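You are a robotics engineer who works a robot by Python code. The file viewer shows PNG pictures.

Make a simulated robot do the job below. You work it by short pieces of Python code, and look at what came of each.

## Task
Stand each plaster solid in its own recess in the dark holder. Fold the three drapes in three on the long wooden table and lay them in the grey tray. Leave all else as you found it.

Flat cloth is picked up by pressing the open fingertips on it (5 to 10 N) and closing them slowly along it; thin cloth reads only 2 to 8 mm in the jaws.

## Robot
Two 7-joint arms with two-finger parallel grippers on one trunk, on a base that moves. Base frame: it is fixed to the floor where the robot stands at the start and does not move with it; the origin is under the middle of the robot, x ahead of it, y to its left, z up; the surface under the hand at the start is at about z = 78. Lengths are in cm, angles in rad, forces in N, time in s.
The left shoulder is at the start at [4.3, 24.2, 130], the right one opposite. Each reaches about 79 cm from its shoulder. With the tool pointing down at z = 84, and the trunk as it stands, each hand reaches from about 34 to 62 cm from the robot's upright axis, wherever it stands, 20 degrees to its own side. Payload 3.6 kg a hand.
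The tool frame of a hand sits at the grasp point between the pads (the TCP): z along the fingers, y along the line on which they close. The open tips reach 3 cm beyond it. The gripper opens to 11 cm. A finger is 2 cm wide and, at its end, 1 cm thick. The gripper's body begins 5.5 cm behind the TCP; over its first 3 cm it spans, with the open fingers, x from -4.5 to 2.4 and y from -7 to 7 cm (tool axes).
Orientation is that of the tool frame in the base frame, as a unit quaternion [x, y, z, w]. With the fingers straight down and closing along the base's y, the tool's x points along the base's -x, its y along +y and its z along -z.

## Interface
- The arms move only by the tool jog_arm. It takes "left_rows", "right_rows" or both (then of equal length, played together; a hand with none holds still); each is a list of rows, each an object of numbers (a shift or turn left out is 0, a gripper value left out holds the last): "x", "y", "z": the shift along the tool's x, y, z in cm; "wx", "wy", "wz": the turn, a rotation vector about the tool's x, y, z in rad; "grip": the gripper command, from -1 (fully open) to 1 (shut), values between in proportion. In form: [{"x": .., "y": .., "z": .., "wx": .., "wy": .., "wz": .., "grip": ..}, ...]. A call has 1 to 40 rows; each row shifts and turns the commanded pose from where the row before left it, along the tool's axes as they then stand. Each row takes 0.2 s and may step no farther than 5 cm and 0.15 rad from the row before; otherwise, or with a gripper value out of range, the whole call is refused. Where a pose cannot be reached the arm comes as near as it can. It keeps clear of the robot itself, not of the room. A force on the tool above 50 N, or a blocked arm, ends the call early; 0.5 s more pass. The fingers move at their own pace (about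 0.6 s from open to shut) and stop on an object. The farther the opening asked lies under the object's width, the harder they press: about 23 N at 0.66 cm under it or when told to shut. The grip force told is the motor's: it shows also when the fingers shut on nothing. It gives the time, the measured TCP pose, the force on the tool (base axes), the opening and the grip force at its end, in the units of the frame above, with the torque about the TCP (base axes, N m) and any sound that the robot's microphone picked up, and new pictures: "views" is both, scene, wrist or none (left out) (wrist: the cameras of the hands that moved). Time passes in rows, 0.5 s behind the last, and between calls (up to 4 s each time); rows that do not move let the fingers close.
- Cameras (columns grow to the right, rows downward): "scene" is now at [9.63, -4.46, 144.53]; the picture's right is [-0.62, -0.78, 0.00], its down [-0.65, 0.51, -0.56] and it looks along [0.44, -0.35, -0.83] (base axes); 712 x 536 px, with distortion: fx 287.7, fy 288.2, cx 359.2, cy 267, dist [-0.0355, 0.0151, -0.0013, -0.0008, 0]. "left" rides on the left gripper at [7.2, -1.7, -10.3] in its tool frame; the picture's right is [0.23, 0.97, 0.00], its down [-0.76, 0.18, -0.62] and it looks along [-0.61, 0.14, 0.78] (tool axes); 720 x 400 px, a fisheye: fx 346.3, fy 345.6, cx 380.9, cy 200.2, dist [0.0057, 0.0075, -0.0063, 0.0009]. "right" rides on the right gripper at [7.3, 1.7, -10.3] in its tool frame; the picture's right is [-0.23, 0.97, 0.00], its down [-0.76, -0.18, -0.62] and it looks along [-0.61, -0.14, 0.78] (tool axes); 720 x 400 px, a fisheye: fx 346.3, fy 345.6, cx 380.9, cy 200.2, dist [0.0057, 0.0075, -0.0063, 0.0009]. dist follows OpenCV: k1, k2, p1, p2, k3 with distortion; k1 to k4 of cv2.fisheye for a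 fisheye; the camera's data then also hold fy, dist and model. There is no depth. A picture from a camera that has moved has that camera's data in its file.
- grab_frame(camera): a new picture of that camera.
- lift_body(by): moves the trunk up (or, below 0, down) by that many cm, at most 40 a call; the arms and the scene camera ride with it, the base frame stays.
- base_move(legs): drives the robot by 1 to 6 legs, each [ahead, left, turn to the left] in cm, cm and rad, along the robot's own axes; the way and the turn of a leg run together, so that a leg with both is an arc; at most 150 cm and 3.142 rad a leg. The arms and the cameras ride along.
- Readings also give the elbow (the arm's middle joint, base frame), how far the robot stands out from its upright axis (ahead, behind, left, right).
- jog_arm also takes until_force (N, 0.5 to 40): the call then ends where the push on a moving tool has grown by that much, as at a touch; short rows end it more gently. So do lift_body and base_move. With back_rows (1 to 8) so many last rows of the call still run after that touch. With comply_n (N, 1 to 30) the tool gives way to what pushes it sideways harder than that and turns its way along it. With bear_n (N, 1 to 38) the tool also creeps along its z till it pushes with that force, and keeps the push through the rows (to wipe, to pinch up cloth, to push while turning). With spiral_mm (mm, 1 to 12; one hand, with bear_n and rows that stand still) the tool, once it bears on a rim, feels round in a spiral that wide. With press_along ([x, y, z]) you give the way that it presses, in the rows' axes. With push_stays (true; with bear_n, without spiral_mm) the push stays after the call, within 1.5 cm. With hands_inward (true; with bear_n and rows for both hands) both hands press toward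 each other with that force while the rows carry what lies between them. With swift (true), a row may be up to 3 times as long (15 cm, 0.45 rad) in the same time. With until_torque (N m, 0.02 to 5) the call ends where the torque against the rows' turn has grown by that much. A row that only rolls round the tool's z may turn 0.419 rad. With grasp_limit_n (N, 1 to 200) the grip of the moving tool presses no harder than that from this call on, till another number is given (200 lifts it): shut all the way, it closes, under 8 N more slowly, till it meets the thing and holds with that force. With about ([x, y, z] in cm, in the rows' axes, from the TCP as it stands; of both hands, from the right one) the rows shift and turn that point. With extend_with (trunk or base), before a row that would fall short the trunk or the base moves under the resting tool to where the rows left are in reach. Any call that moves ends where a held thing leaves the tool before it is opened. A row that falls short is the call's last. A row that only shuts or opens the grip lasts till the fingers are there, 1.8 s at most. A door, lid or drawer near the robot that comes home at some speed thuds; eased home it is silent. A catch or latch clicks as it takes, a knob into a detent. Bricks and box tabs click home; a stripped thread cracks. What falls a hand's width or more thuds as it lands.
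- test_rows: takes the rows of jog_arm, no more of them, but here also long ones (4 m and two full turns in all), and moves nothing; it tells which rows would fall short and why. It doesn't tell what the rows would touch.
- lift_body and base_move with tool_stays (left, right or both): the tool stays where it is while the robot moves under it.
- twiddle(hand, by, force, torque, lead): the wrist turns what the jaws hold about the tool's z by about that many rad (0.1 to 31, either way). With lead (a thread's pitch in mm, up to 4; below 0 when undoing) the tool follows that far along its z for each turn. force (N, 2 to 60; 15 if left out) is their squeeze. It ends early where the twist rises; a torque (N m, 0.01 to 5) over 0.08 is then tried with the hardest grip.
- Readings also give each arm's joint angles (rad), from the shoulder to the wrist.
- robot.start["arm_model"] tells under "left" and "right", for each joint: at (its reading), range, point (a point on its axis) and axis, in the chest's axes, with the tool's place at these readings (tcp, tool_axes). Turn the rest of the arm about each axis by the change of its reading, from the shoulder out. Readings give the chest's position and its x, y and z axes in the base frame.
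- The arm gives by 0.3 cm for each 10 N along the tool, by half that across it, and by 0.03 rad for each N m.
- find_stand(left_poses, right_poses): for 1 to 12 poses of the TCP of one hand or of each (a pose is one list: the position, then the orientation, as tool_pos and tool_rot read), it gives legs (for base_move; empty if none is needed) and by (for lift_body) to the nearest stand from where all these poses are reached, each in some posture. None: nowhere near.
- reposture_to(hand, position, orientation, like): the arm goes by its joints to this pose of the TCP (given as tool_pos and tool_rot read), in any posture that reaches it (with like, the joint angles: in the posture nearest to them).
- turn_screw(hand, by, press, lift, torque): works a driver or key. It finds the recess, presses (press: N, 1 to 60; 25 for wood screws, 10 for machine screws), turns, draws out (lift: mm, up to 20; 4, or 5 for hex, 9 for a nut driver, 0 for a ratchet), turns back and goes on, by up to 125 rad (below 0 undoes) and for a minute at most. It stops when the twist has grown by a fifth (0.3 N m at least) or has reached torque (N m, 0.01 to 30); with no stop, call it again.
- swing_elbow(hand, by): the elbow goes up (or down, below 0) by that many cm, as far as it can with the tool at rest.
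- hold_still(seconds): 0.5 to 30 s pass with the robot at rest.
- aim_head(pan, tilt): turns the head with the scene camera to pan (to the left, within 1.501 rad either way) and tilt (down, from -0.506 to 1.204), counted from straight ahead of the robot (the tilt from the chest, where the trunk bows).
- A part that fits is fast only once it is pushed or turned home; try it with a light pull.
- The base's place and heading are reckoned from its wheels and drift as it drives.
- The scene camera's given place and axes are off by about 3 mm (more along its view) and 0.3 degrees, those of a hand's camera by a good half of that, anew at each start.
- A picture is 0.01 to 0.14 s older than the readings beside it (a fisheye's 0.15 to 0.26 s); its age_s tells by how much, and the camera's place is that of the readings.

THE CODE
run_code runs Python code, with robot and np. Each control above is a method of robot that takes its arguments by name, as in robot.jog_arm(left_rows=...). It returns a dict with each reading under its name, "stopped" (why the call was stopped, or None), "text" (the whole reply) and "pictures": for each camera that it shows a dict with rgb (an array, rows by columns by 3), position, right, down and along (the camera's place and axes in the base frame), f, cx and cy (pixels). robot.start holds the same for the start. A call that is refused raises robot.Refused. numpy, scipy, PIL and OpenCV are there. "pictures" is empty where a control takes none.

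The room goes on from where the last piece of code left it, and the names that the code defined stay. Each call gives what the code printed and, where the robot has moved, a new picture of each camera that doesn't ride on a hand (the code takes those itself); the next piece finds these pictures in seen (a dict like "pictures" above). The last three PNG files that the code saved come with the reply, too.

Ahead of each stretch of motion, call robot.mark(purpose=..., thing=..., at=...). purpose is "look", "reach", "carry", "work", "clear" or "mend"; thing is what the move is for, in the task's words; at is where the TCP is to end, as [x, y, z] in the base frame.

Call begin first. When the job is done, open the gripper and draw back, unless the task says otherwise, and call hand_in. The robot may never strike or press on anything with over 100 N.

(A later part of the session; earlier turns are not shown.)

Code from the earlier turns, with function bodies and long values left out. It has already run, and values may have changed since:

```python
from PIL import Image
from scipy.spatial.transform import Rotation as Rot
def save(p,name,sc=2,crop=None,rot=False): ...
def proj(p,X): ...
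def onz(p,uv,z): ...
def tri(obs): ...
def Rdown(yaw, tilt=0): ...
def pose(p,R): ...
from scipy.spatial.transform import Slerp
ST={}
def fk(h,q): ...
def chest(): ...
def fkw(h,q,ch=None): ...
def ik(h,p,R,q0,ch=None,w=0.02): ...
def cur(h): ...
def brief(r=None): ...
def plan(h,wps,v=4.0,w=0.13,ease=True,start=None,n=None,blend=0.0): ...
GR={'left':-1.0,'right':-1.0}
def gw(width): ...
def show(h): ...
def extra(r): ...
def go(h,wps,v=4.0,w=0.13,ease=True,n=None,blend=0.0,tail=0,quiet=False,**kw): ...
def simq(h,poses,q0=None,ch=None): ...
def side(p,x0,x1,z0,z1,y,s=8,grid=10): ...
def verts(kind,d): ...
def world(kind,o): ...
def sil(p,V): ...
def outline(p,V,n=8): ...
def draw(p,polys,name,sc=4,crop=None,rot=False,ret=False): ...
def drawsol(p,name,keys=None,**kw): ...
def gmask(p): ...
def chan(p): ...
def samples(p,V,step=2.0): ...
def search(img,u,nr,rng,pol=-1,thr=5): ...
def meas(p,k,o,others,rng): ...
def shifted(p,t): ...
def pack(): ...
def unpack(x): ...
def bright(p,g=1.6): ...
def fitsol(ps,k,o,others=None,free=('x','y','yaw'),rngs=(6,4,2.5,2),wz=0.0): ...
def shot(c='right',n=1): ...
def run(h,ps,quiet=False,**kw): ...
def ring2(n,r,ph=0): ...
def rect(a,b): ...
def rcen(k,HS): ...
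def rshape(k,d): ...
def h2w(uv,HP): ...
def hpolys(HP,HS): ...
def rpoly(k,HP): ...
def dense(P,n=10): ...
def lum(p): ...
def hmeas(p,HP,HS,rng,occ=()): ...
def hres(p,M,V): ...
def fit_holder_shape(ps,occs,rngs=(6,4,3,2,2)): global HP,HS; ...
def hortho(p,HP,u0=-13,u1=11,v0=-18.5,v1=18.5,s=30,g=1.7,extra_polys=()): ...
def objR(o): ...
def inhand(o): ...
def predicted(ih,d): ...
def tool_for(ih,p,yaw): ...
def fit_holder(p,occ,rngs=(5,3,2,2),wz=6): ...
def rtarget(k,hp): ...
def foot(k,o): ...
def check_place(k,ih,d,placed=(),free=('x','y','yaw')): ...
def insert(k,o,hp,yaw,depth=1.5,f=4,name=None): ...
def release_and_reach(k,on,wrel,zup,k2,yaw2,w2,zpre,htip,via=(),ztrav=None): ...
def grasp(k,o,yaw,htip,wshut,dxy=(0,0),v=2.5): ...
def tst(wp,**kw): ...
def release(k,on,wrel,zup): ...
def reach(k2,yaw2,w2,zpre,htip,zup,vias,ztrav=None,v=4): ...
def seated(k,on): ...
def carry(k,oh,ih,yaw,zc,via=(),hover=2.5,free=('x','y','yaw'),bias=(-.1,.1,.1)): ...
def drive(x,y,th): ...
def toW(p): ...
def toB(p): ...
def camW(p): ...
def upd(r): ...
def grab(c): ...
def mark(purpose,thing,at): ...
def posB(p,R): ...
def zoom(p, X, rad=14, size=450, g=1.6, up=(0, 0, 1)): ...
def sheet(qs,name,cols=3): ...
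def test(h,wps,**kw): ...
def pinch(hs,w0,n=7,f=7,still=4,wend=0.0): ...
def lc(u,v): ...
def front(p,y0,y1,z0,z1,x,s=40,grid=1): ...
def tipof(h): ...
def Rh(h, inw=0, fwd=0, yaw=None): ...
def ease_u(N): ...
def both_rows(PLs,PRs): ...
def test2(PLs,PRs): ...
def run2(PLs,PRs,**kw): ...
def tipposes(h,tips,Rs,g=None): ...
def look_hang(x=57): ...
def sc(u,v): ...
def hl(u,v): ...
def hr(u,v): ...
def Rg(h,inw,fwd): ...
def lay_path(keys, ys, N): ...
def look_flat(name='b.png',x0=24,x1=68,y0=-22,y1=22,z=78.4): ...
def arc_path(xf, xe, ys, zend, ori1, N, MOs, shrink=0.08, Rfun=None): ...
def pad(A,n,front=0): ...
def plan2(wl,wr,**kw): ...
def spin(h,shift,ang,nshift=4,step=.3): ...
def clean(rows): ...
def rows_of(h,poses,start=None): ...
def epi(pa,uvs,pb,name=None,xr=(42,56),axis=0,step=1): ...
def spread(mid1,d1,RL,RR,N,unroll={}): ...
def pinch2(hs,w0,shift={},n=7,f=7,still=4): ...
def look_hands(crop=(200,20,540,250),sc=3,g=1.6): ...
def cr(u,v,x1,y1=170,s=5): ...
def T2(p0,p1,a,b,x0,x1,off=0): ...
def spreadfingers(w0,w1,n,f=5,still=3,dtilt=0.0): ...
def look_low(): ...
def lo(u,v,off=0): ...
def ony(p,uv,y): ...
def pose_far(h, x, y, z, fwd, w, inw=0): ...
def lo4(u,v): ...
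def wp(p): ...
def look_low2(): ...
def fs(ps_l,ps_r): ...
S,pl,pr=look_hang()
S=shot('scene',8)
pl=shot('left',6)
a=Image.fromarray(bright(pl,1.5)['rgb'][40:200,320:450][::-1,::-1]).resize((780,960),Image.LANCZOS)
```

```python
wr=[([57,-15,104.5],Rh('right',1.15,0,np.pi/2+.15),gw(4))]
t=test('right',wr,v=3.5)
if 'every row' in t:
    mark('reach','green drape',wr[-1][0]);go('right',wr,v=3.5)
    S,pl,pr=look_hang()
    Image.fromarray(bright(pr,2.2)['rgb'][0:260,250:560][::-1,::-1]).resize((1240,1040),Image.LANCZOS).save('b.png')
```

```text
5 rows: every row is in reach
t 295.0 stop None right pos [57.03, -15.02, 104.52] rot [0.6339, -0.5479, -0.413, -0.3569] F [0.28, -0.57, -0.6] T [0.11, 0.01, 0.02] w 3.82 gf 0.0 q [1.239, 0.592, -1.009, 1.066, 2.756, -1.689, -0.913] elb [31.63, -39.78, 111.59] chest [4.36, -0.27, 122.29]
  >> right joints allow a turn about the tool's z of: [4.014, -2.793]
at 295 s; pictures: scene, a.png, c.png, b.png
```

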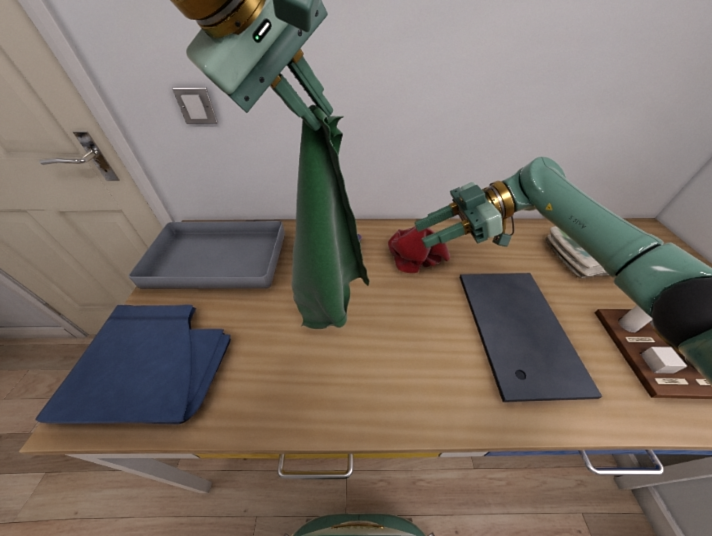

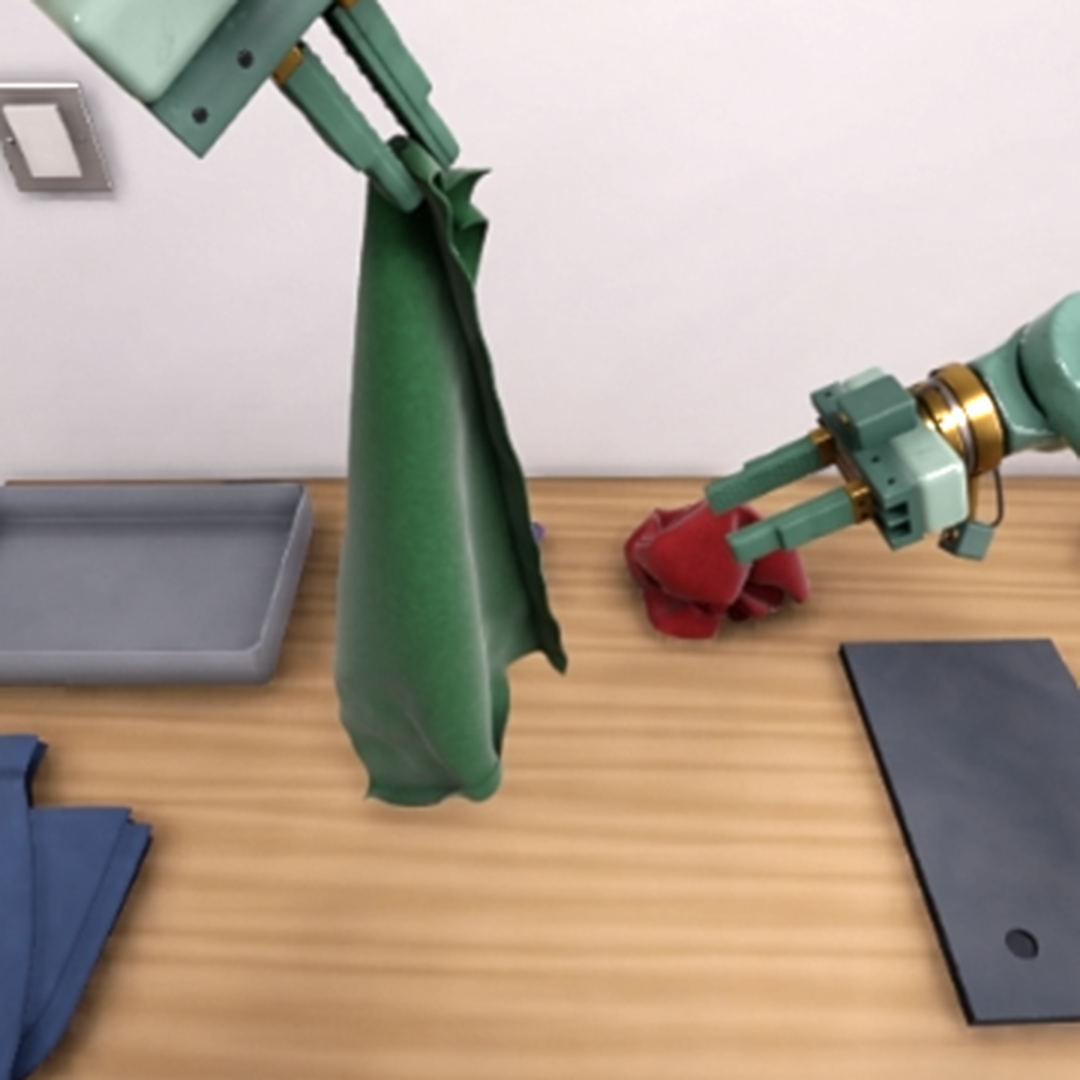

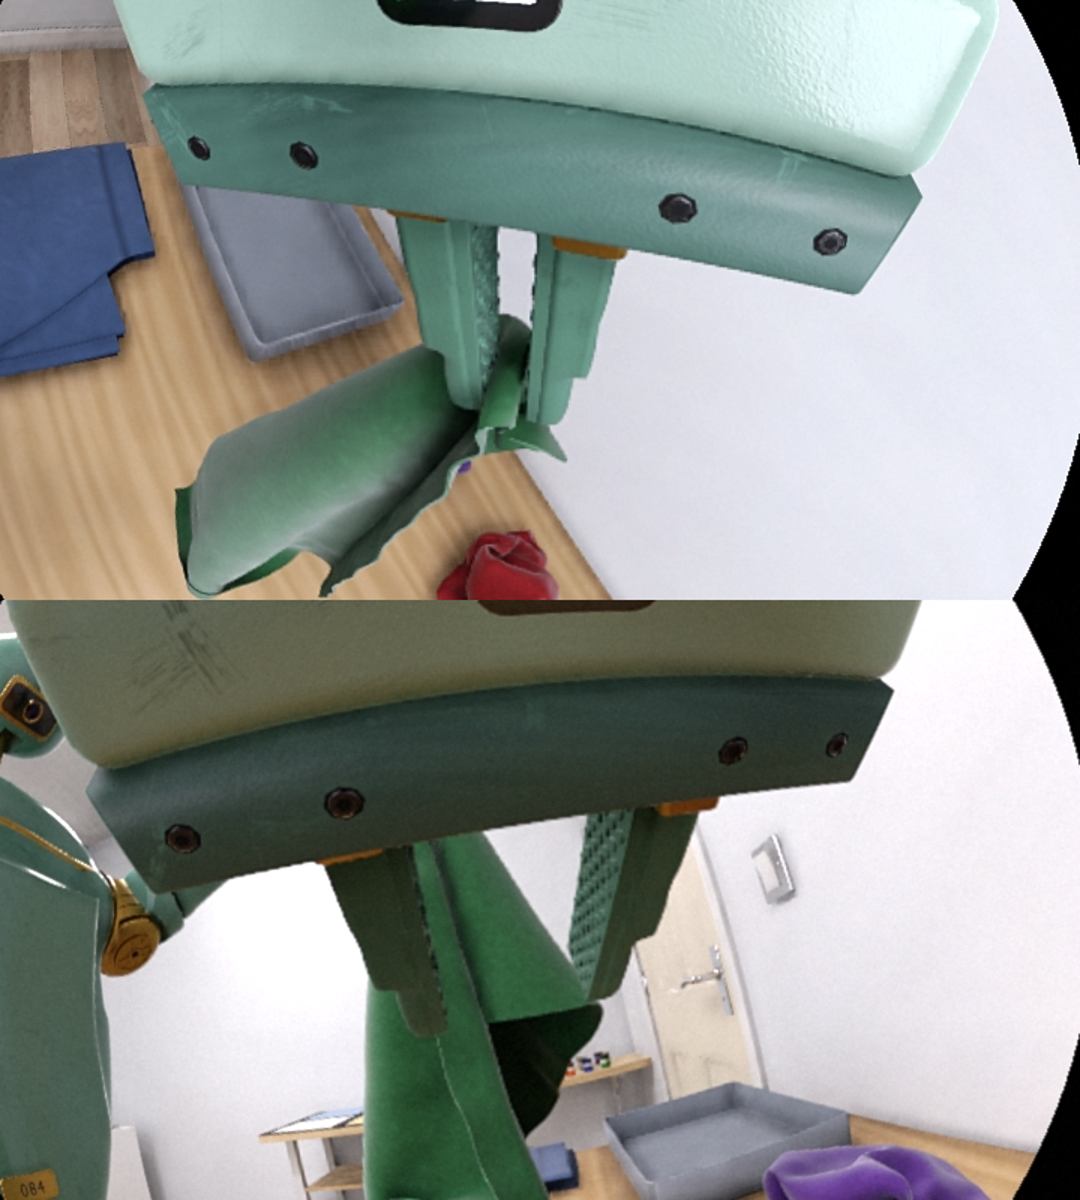

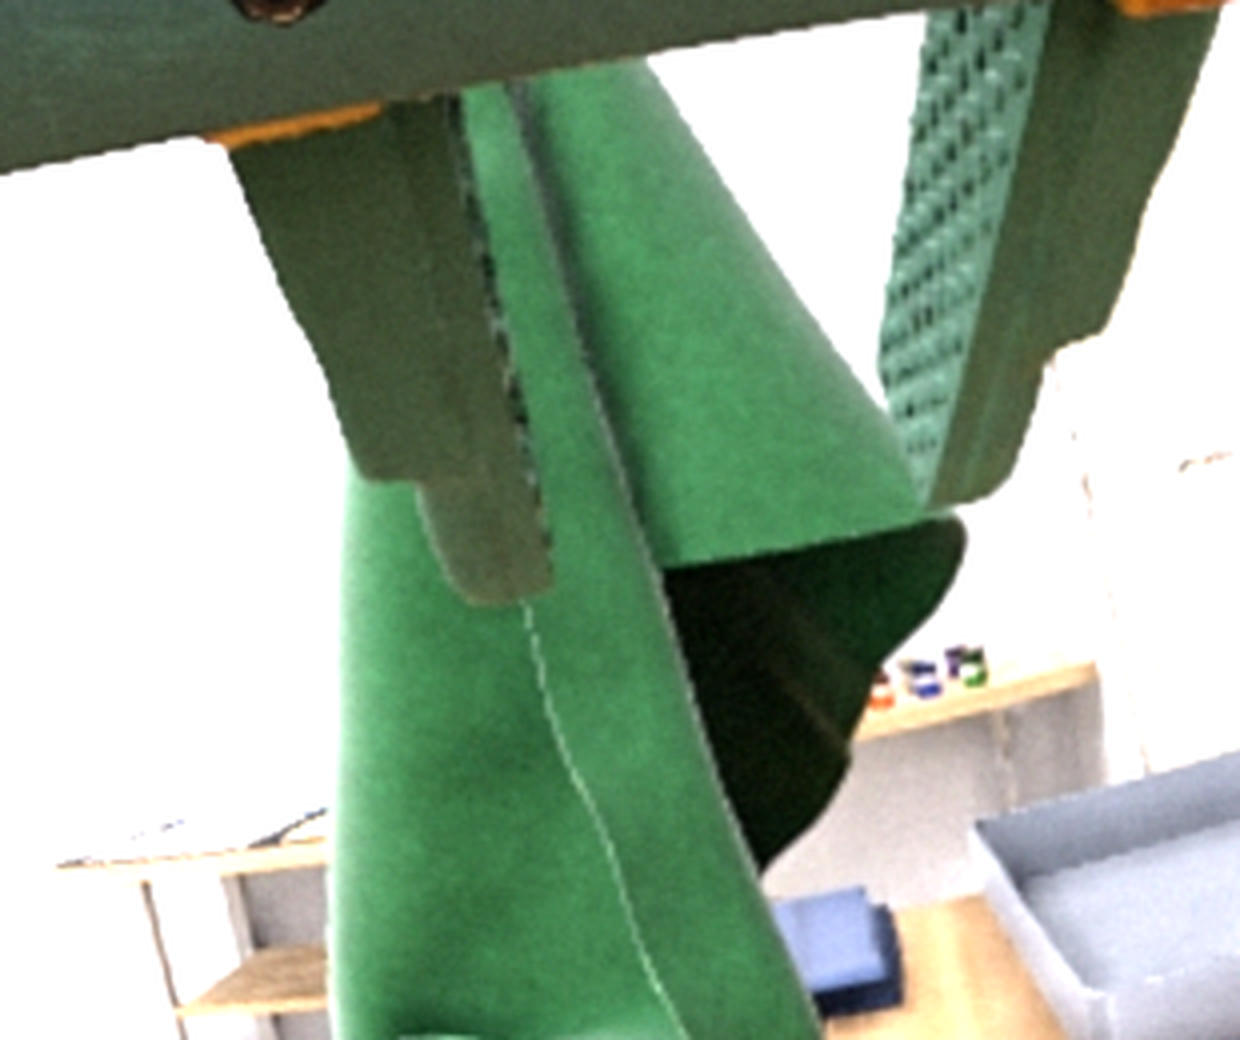

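```python
S=shot('scene',8)
a=Image.fromarray(bright(S,1.9)['rgb'][240:340,290:390]).resize((1000,1000),Image.LANCZOS);a.save('a.png')
print(tri([(S,sc(565,675)),(pl,hl(320,597))]))
print(tri([(S,sc(365,795)),(pl,hl(176,489))]))
```

```text
(array([53.389, -2.47 , 92.984]), [array([ 2.1, -0.7]), array([2.7, 2.4])])
(array([48.424, 11.746, 85.61 ]), [array([ 1.5, -0.3]), array([1.4, 1.8])])
at 295 s; pictures: a.png
```

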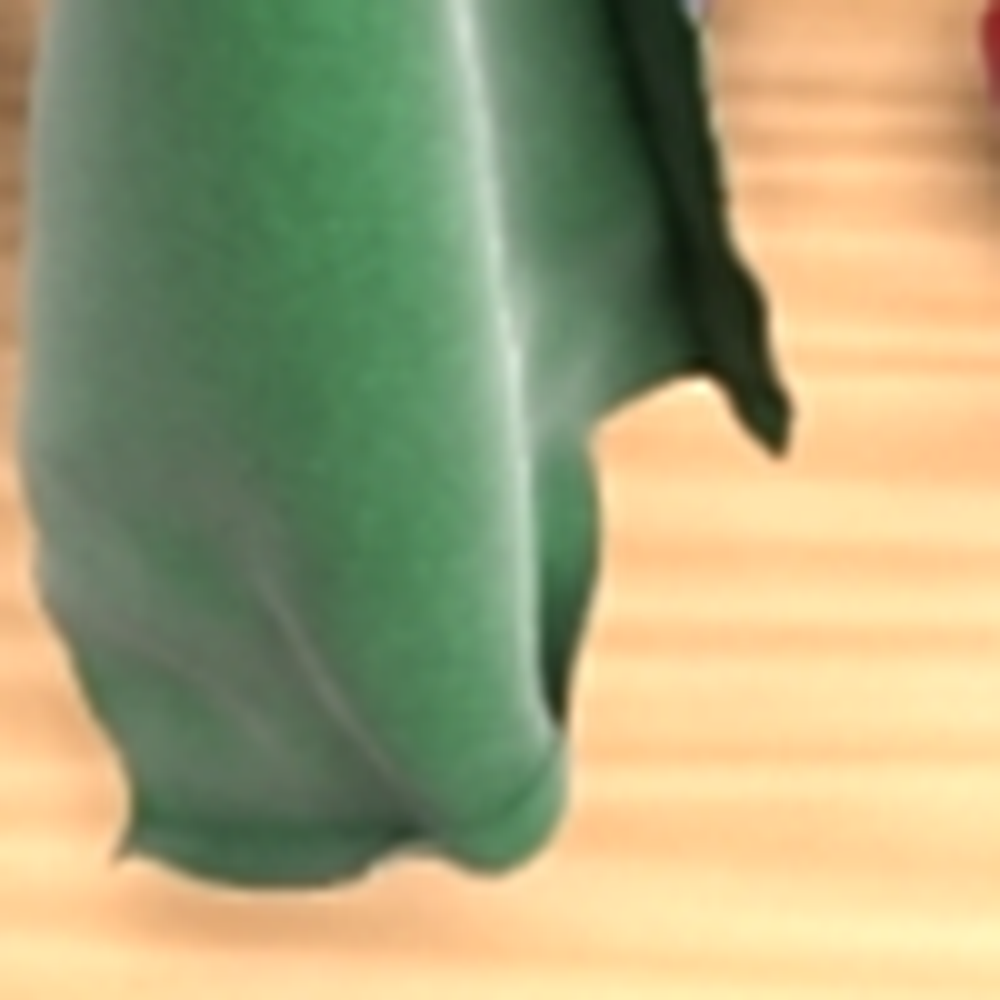

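```python
def Rpoint(yaw,alpha,camup):
    z=np.array([np.cos(yaw)*np.cos(alpha),np.sin(yaw)*np.cos(alpha),np.sin(alpha)])
    x=np.array([-np.cos(yaw)*np.sin(alpha),-np.sin(yaw)*np.sin(alpha),np.cos(alpha)])*(1 if camup else -1)
    return Rot.from_matrix(np.stack([x,np.cross(z,x),z],1))
def rollpath(h,p1,R1,roll,g,N,via=None):
    # R1 reached with an extra roll about the tool's z of 'roll' on the way
    p0,R0_=cur(h);sl=Slerp([0,1],Rot.concatenate([R0_,R1*Rot.from_rotvec([0,0,-roll])]));out=[]
    for u in np.minimum(ease_u(N),1):
        p=p0+(np.array(p1)-p0)*u if via is None else (1-u)**2*p0+2*u*(1-u)*np.array(via)+u*u*np.array(p1)
        out.append((p,sl(u)*Rot.from_rotvec([0,0,roll*u]),GR[h]+(g-GR[h])*u))
    return out
def maxstep(h,ps):
    rows=rows_of(h,ps);return max(np.linalg.norm([r.get(k,0) for k in('wx','wy','wz')]) for r in rows),max(np.linalg.norm([r.get(k,0) for k in'xyz']) for r in rows)
C=np.array([53.4,-2.5,105.]);RC=Rpoint(.8,.55,True)
for roll in(np.pi,-np.pi):
    PR=rollpath('right',C-RC.apply([0,0,11]),RC,roll,gw(3.5),27,via=[50,-18,101]);print(maxstep('right',PR))
    print(robot.test_rows(right_rows=rows_of('right',PR))['text'][:600])
```

```text
(np.float64(0.13082212995625503), np.float64(0.6991111081731647))
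every row is in reach
(np.float64(0.13542989417054285), np.float64(0.6991111081731647))
right hand would fall short: row 18, 19, 20, 21, 22, 23, 24, 25, 26 (row 18: the arm would meet the robot's body; short by 0.3 cm and 0.07 rad; another posture of the arm reaches the last pose; with extend_with the robot looks for a place from which the rows are in reach)
at 295 s; pictures: scene
```

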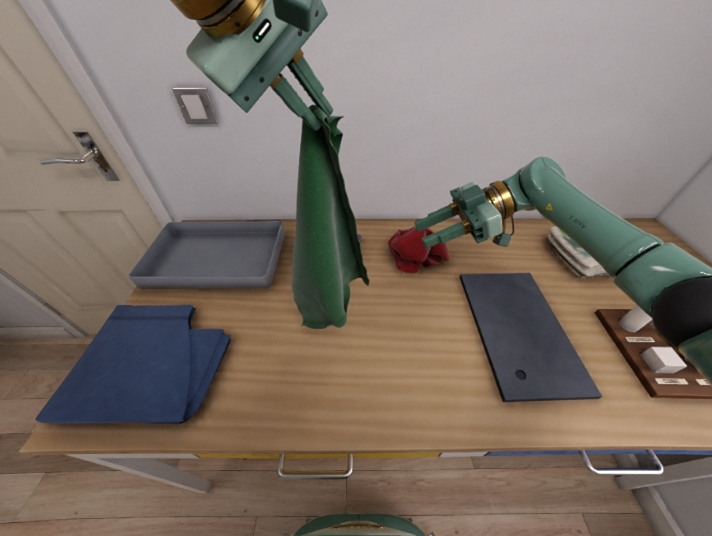

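```python
C=np.array([53.4,-2.5,107.]);N=25
PR=rollpath('right',C-RC.apply([0,0,10]),RC,np.pi,gw(3.5),N,via=[49,-19,102]);print(maxstep('right',PR))
p,R=cur('left');u=np.arange(1,N+1)/N;u=u*u*(3-2*u)
PL=[(p+[0,0,14*k],R,1.0) for k in u]
if test2(PL,PR):
    mark('reach','green drape',PR[-1][0]);run2(PL,PR)
    S=shot('scene',6);save(bright(S,1.4),'a.png',3,crop=(180,60,540,420))
    pr=shot('right',4);Image.fromarray(bright(pr,1.5)['rgb']).resize((1440,800),Image.LANCZOS).save('c.png')
```

```text
(np.float64(0.14192987744619118), np.float64(0.8194536994686779))
25 rows: every row is in reach
t 300.7 stop None left pos [49.26, 5.12, 142.98] rot [-0.2861, 0.9004, -0.275, 0.1783] F [-0.11, 0.09, -0.8] T [-0.05, -0.02, -0.01] w 1.07 gf 22.0 q [2.546, 0.414, -1.642, 1.344, 2.566, -1.628, 2.14] elb [25.84, 33.79, 144.4] chest [4.37, -0.23, 122.29]
t 300.7 stop None right pos [47.51, -8.67, 101.74] rot [0.4507, 0.1897, 0.8025, -0.3419] F [1.21, -0.75, -0.5] T [-0.02, -0.13, 0.17] w 3.54 gf 0.1 q [0.072, 0.061, -0.185, 1.763, 2.553, -0.815, 1.285] elb [7.8, -25.75, 90.8] chest [4.37, -0.23, 122.29]
  >> left joints allow a turn about the tool's z of: [5.934, -1.047]
  >> right joints allow a turn about the tool's z of: [1.92, -0.524]
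at 301 s; pictures: scene, a.png, c.png
```

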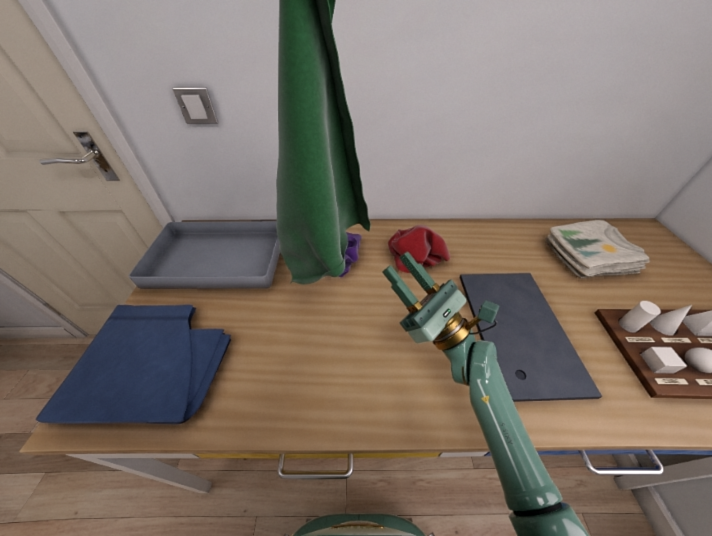

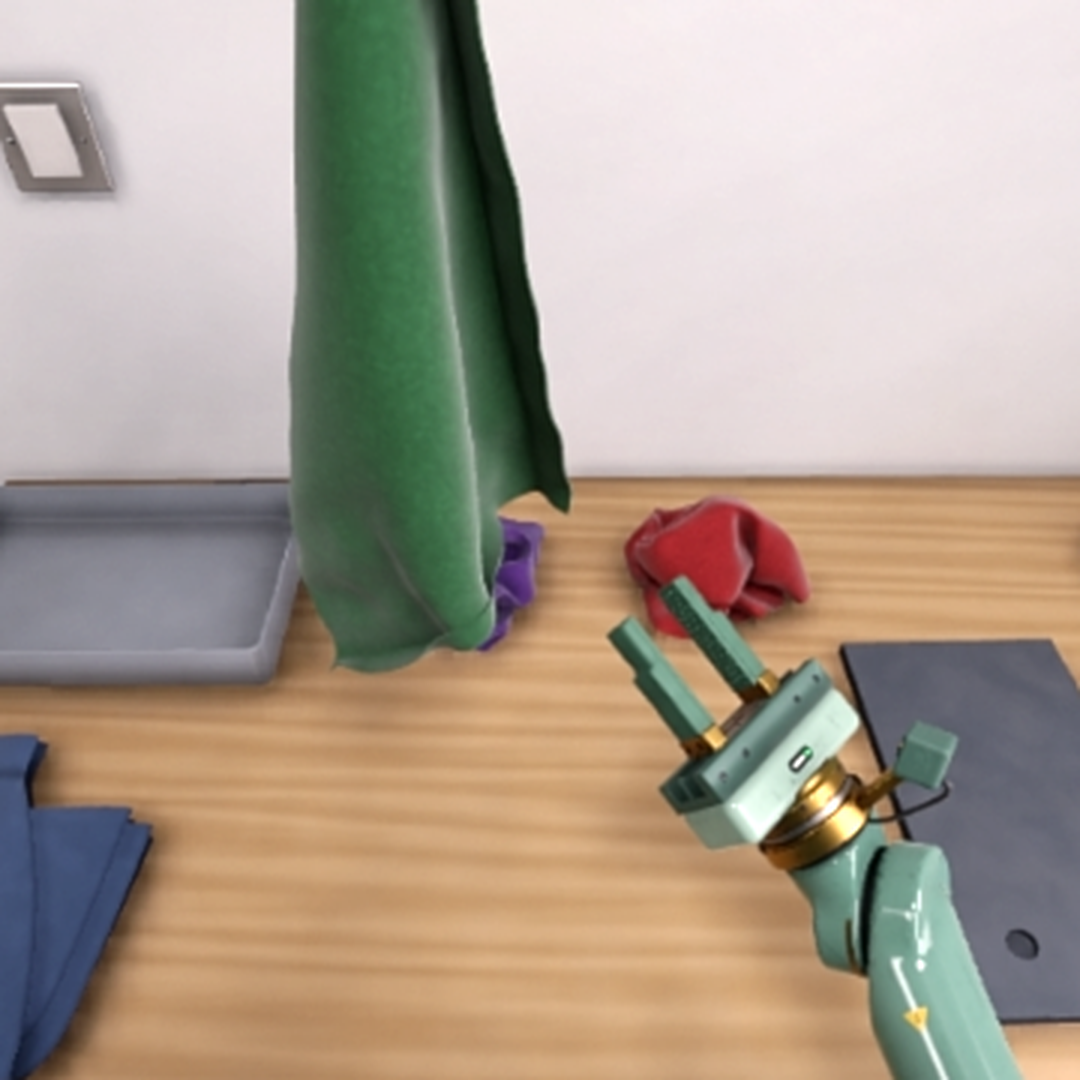

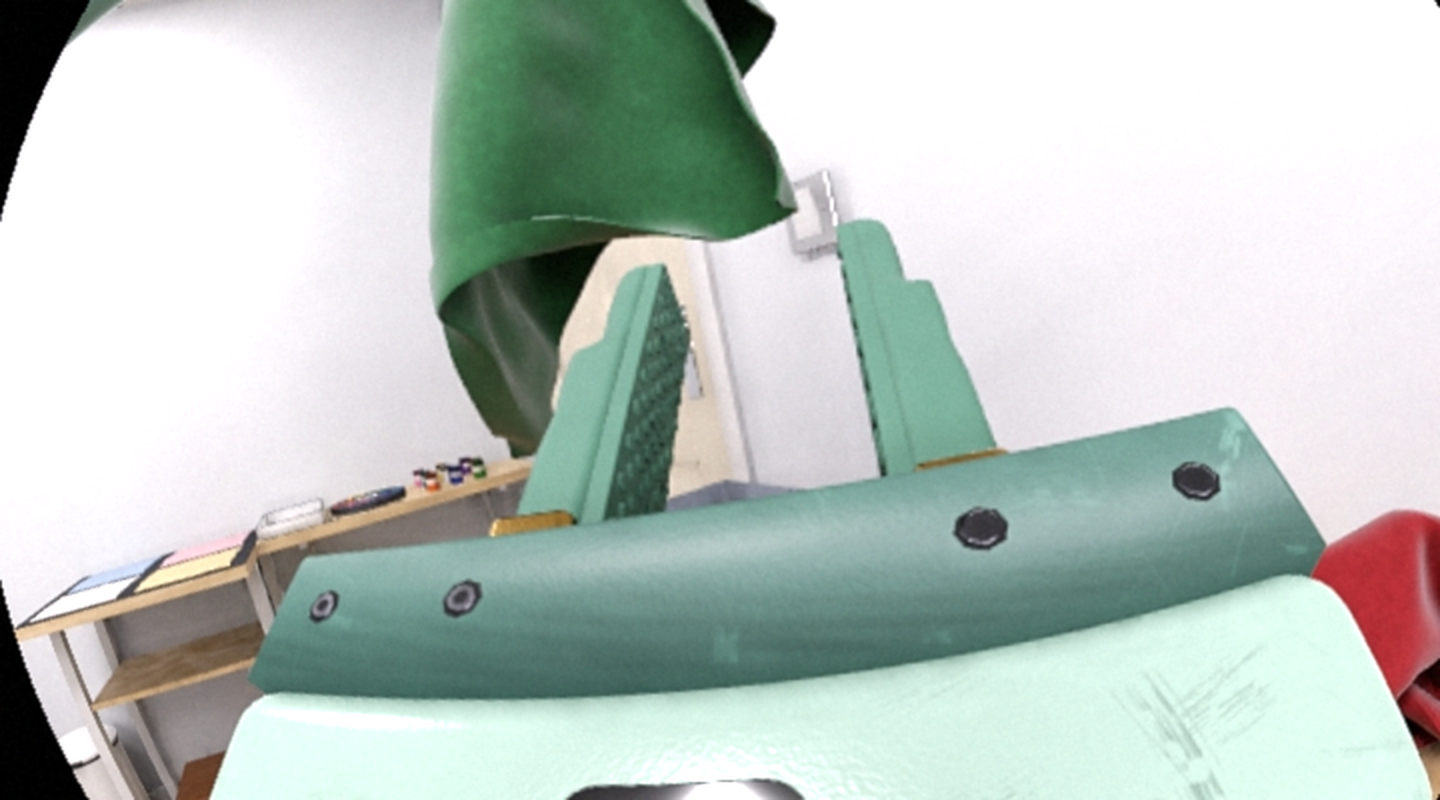

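```python
S=shot('scene',6);pr=shot('right',4)
Image.fromarray(bright(pr,1.7)['rgb'][30:150,330:450]).resize((960,960),Image.LANCZOS).save('c.png')
Image.fromarray(bright(S,1.7)['rgb'][190:270,330:410]).resize((960,960),Image.LANCZOS).save('a.png')
print(tri([(S,sc(567,513)),(pr,(778/2,200/2))]))
print(tri([(S,sc(535,491)),(pr,(795/2,209/2))]))
p,R=cur('right')
for a in(-1,1):
    X=p+R.apply([0,a*1.77,3]);print(X.round(2),(proj(S,X)[0]-[330,190])*12)
```

```text
(array([ 54.212,  -1.966, 106.364]), [array([ 0.4, -0.6]), array([-1.1,  1.6])])
(array([ 56.397,  -0.139, 106.36 ]), [array([ 0.6, -0.9]), array([-1.6,  2.1])])
[ 48.02  -5.6  103.31] [735.381 934.08 ]
[ 50.56  -8.06 103.3 ] [891.459 807.462]
at 301 s; pictures: c.png, a.png
```

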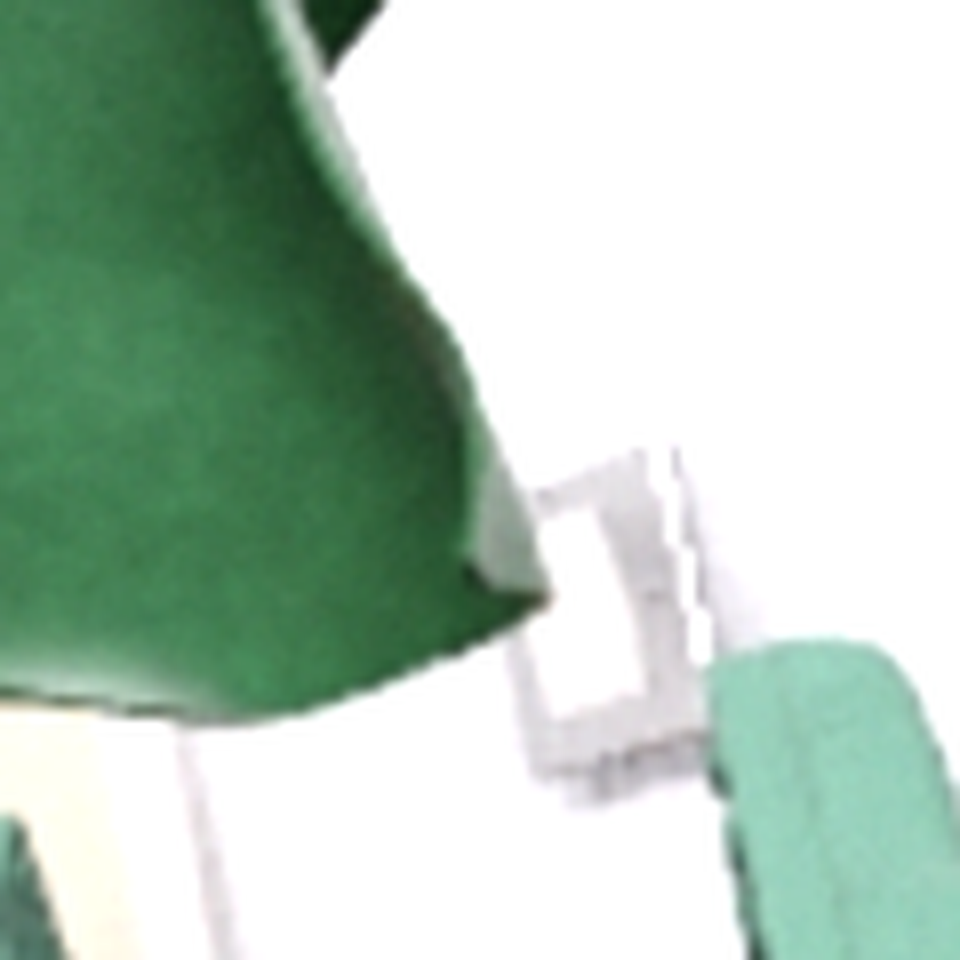

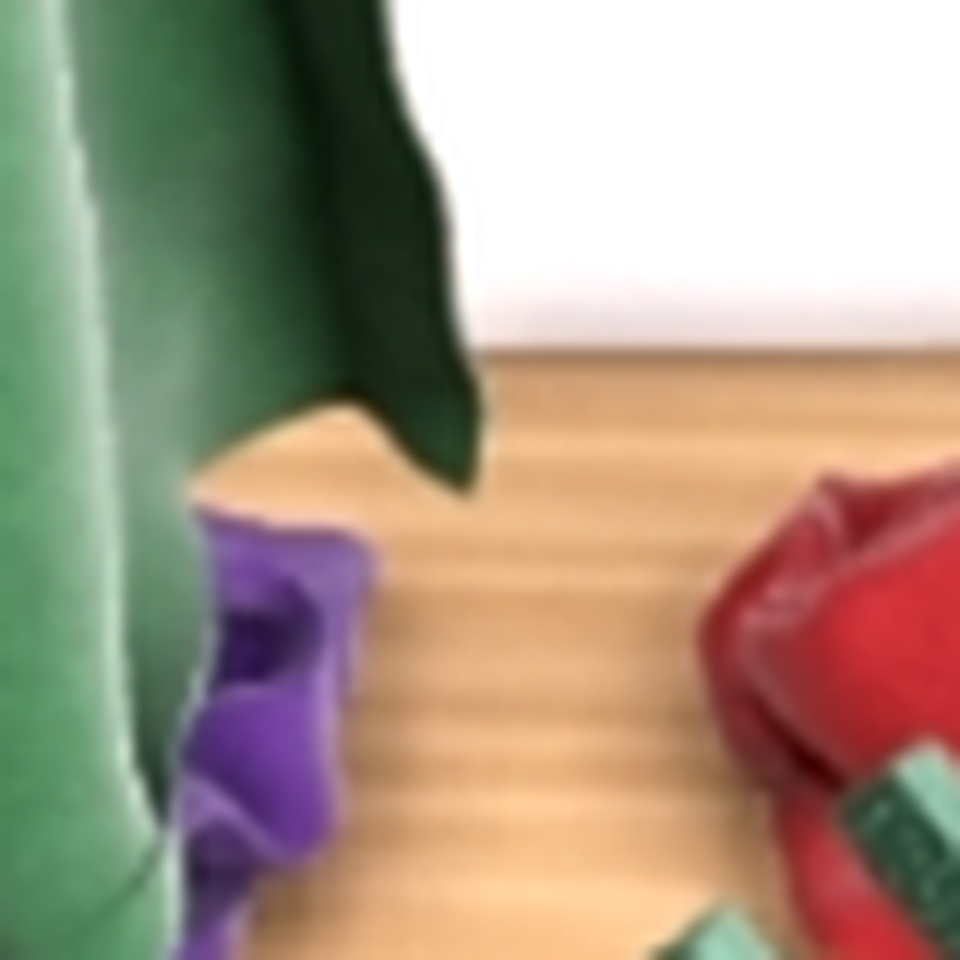

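```python
C=np.array([54.2,-2.05,106.4]);RC=Rpoint(.72,.55,True);z=RC.apply([0,0,1])
wr=[(C-z*5.5,RC,gw(2.8)),(C+z*(1.7-3),RC,gw(2.6))]
t=test('right',wr,v=2,blend=.7)
if 'every row' in t:
    mark('reach','green drape',wr[-1][0]);go('right',wr,v=2,blend=.7)
    S=shot('scene',4);pr=shot('right',3)
    Image.fromarray(bright(pr,1.7)['rgb'][20:220,280:480]).resize((1000,1000),Image.LANCZOS).save('c.png')
    Image.fromarray(bright(S,1.7)['rgb'][190:270,330:410]).resize((960,960),Image.LANCZOS).save('a.png')
```

```text
7 rows: every row is in reach
t 302.5 stop None right pos [53.32, -2.81, 105.74] rot [0.4566, 0.173, 0.8178, -0.3047] F [1.21, -0.75, -0.5] T [-0.04, -0.14, 0.16] w 2.73 gf 0.1 q [0.255, -0.091, -0.255, 1.658, 2.375, -0.607, 1.203] elb [13.4, -20.78, 91.69] chest [4.38, -0.22, 122.29]
  >> right joints allow a turn about the tool's z of: [2.094, 0.0]
at 303 s; pictures: scene, c.png, a.png
```

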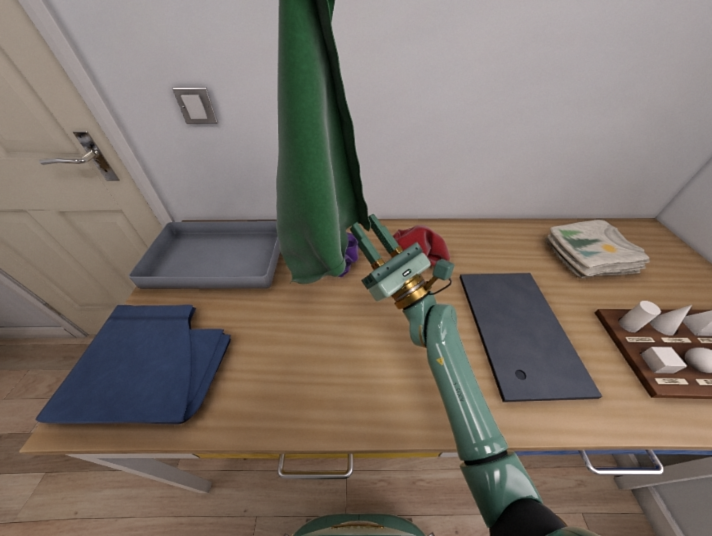

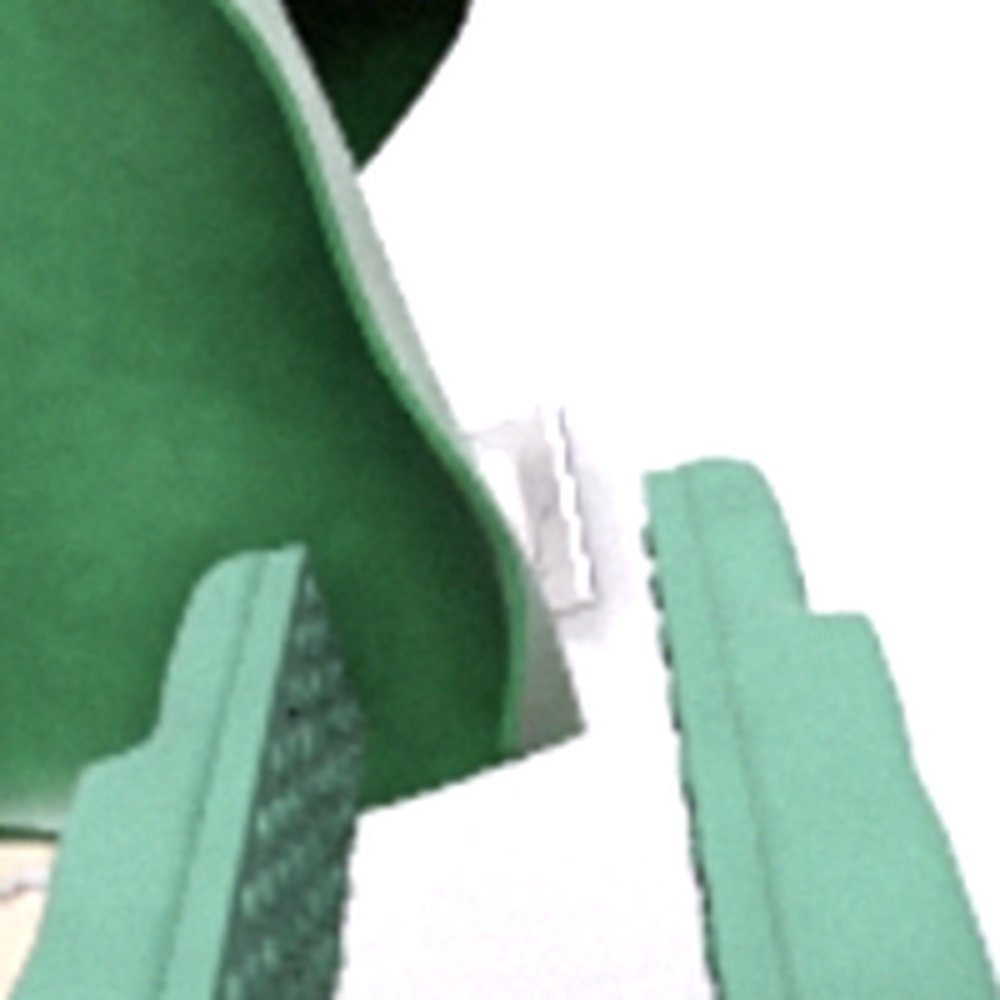

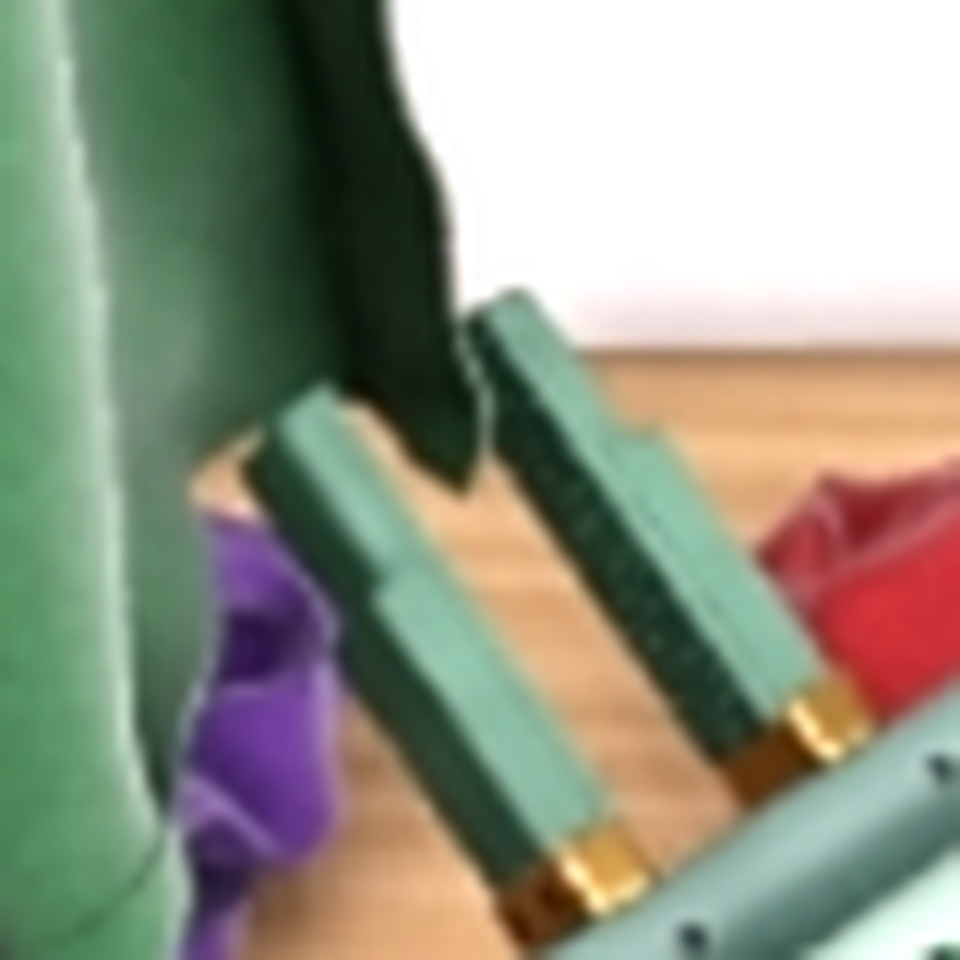

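```python
p,R=cur('right')
mark('reach','green drape',p);run('right',[(p,R,gw(1.7)),(p,R,gw(.8)),(p,R,1.0),(p,R,1.0)])
if ST['right_gripper_width']>.1:
    N=27
    PR=rollpath('right',[49,-4,127],Rh('right',.45,.45),-np.pi,1.0,N,via=[52,-6,118])
    PL=rollpath('left',[48,25,113],Rh('left',.9,0),2.3,1.0,N,via=[49,20,135])
    print(maxstep('right',PR),maxstep('left',PL),max(np.linalg.norm(a[0]+a[1].apply([0,0,3])-b[0]-b[1].apply([0,0,3])) for a,b in zip(PL,PR)),np.linalg.norm(tipof('left')-tipof('right')))
    test2(PL,PR)
```

```text
t 304.1 stop None right pos [53.34, -2.79, 105.73] rot [0.4579, 0.1721, 0.8172, -0.3048] F [1.11, -0.76, -0.5] T [-0.02, -0.12, 0.15] w 0.18 gf 22.9 q [0.255, -0.091, -0.257, 1.658, 2.374, -0.606, 1.203] elb [13.4, -20.78, 91.69] chest [4.38, -0.23, 122.29]
  >> left_mean force: [0.09, 0.14, -0.6]
  >> right_mean force: [0.98, -0.97, -0.47]
  >> right joints allow a turn about the tool's z of: [2.094, 0.0]
(np.float64(0.1617786882929488), np.float64(0.9853038796884659)) (np.float64(0.0810614681459192), np.float64(1.71413051045712)) 33.3771752051269 33.99578923901285
27 rows: every row is in reach
at 304 s; pictures: scene
```

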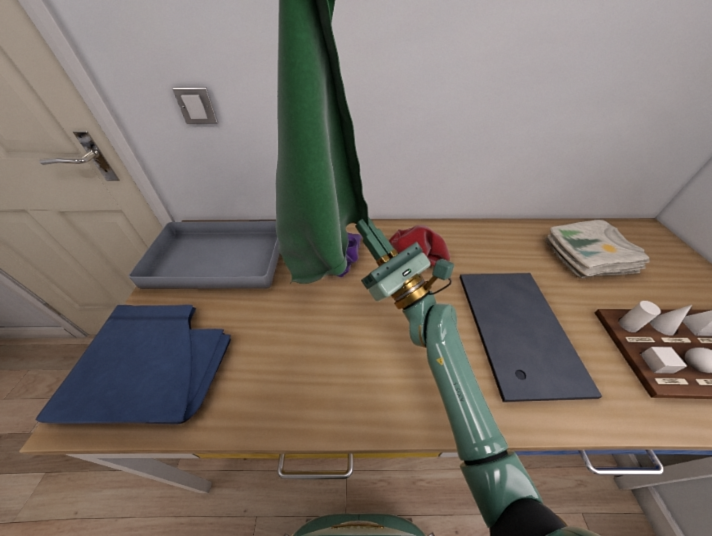

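```python
N=30
PR=rollpath('right',[49,-4,127],Rh('right',.45,.45),-np.pi,1.0,N,via=[52,-6,118])
PL=rollpath('left',[48,23,112],Rh('left',.9,0),2.3,1.0,N,via=[49,20,135])
pe,Re,_=PL[-1]
PL+=[(pe,Re,gw(3.5)),(pe,Re,gw(3.5))]+[(a,b,gw(3.5)) for a,b,g in plan('left',[([47,22,104],Rh('left',1.15))],start=(pe,Re),v=3)]
PR+=[PR[-1]]*(len(PL)-len(PR));print(maxstep('right',PR),maxstep('left',PL))
if test2(PL,PR):
    mark('mend','green drape',PR[-1][0]);run2(PL,PR)
```

```text
(np.float64(0.14478169217707007), np.float64(0.8829842593229377)) (np.float64(0.07254411078258913), np.float64(2.288461522432662))
37 rows: every row is in reach
t 312.3 stop None left pos [46.92, 22.04, 103.96] rot [0.593, 0.5951, -0.3842, 0.383] F [-0.01, 0.1, -0.3] T [-0.04, 0.01, -0.01] w 3.51 gf 0.0 q [0.99, 1.086, -0.963, 1.672, 2.737, -1.33, -0.976] elb [20.13, 50.37, 112.67] chest [4.4, -0.23, 122.31]
t 312.3 stop None right pos [48.91, -3.98, 126.97] rot [-0.7078, 0.6354, -0.0019, 0.3088] F [-1.01, -0.74, -1.0] T [0.11, -0.14, -0.05] w 0.18 gf 22.9 q [1.817, 0.464, -1.054, 1.784, 2.108, -1.892, 0.262] elb [34.99, -36.11, 127.29] chest [4.4, -0.23, 122.31]
  >> left joints allow a turn about the tool's z of: [3.142, -4.014]
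  >> right joints allow a turn about the tool's z of: [3.665, -3.665]
at 312 s; pictures: scene
```

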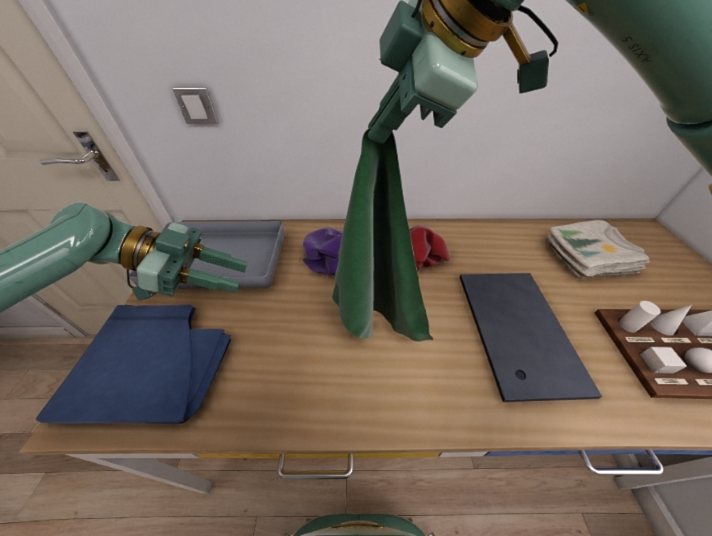

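```python
S,pl,pr=look_hang()
```

```text
at 314 s; pictures: a.png, c.png
```

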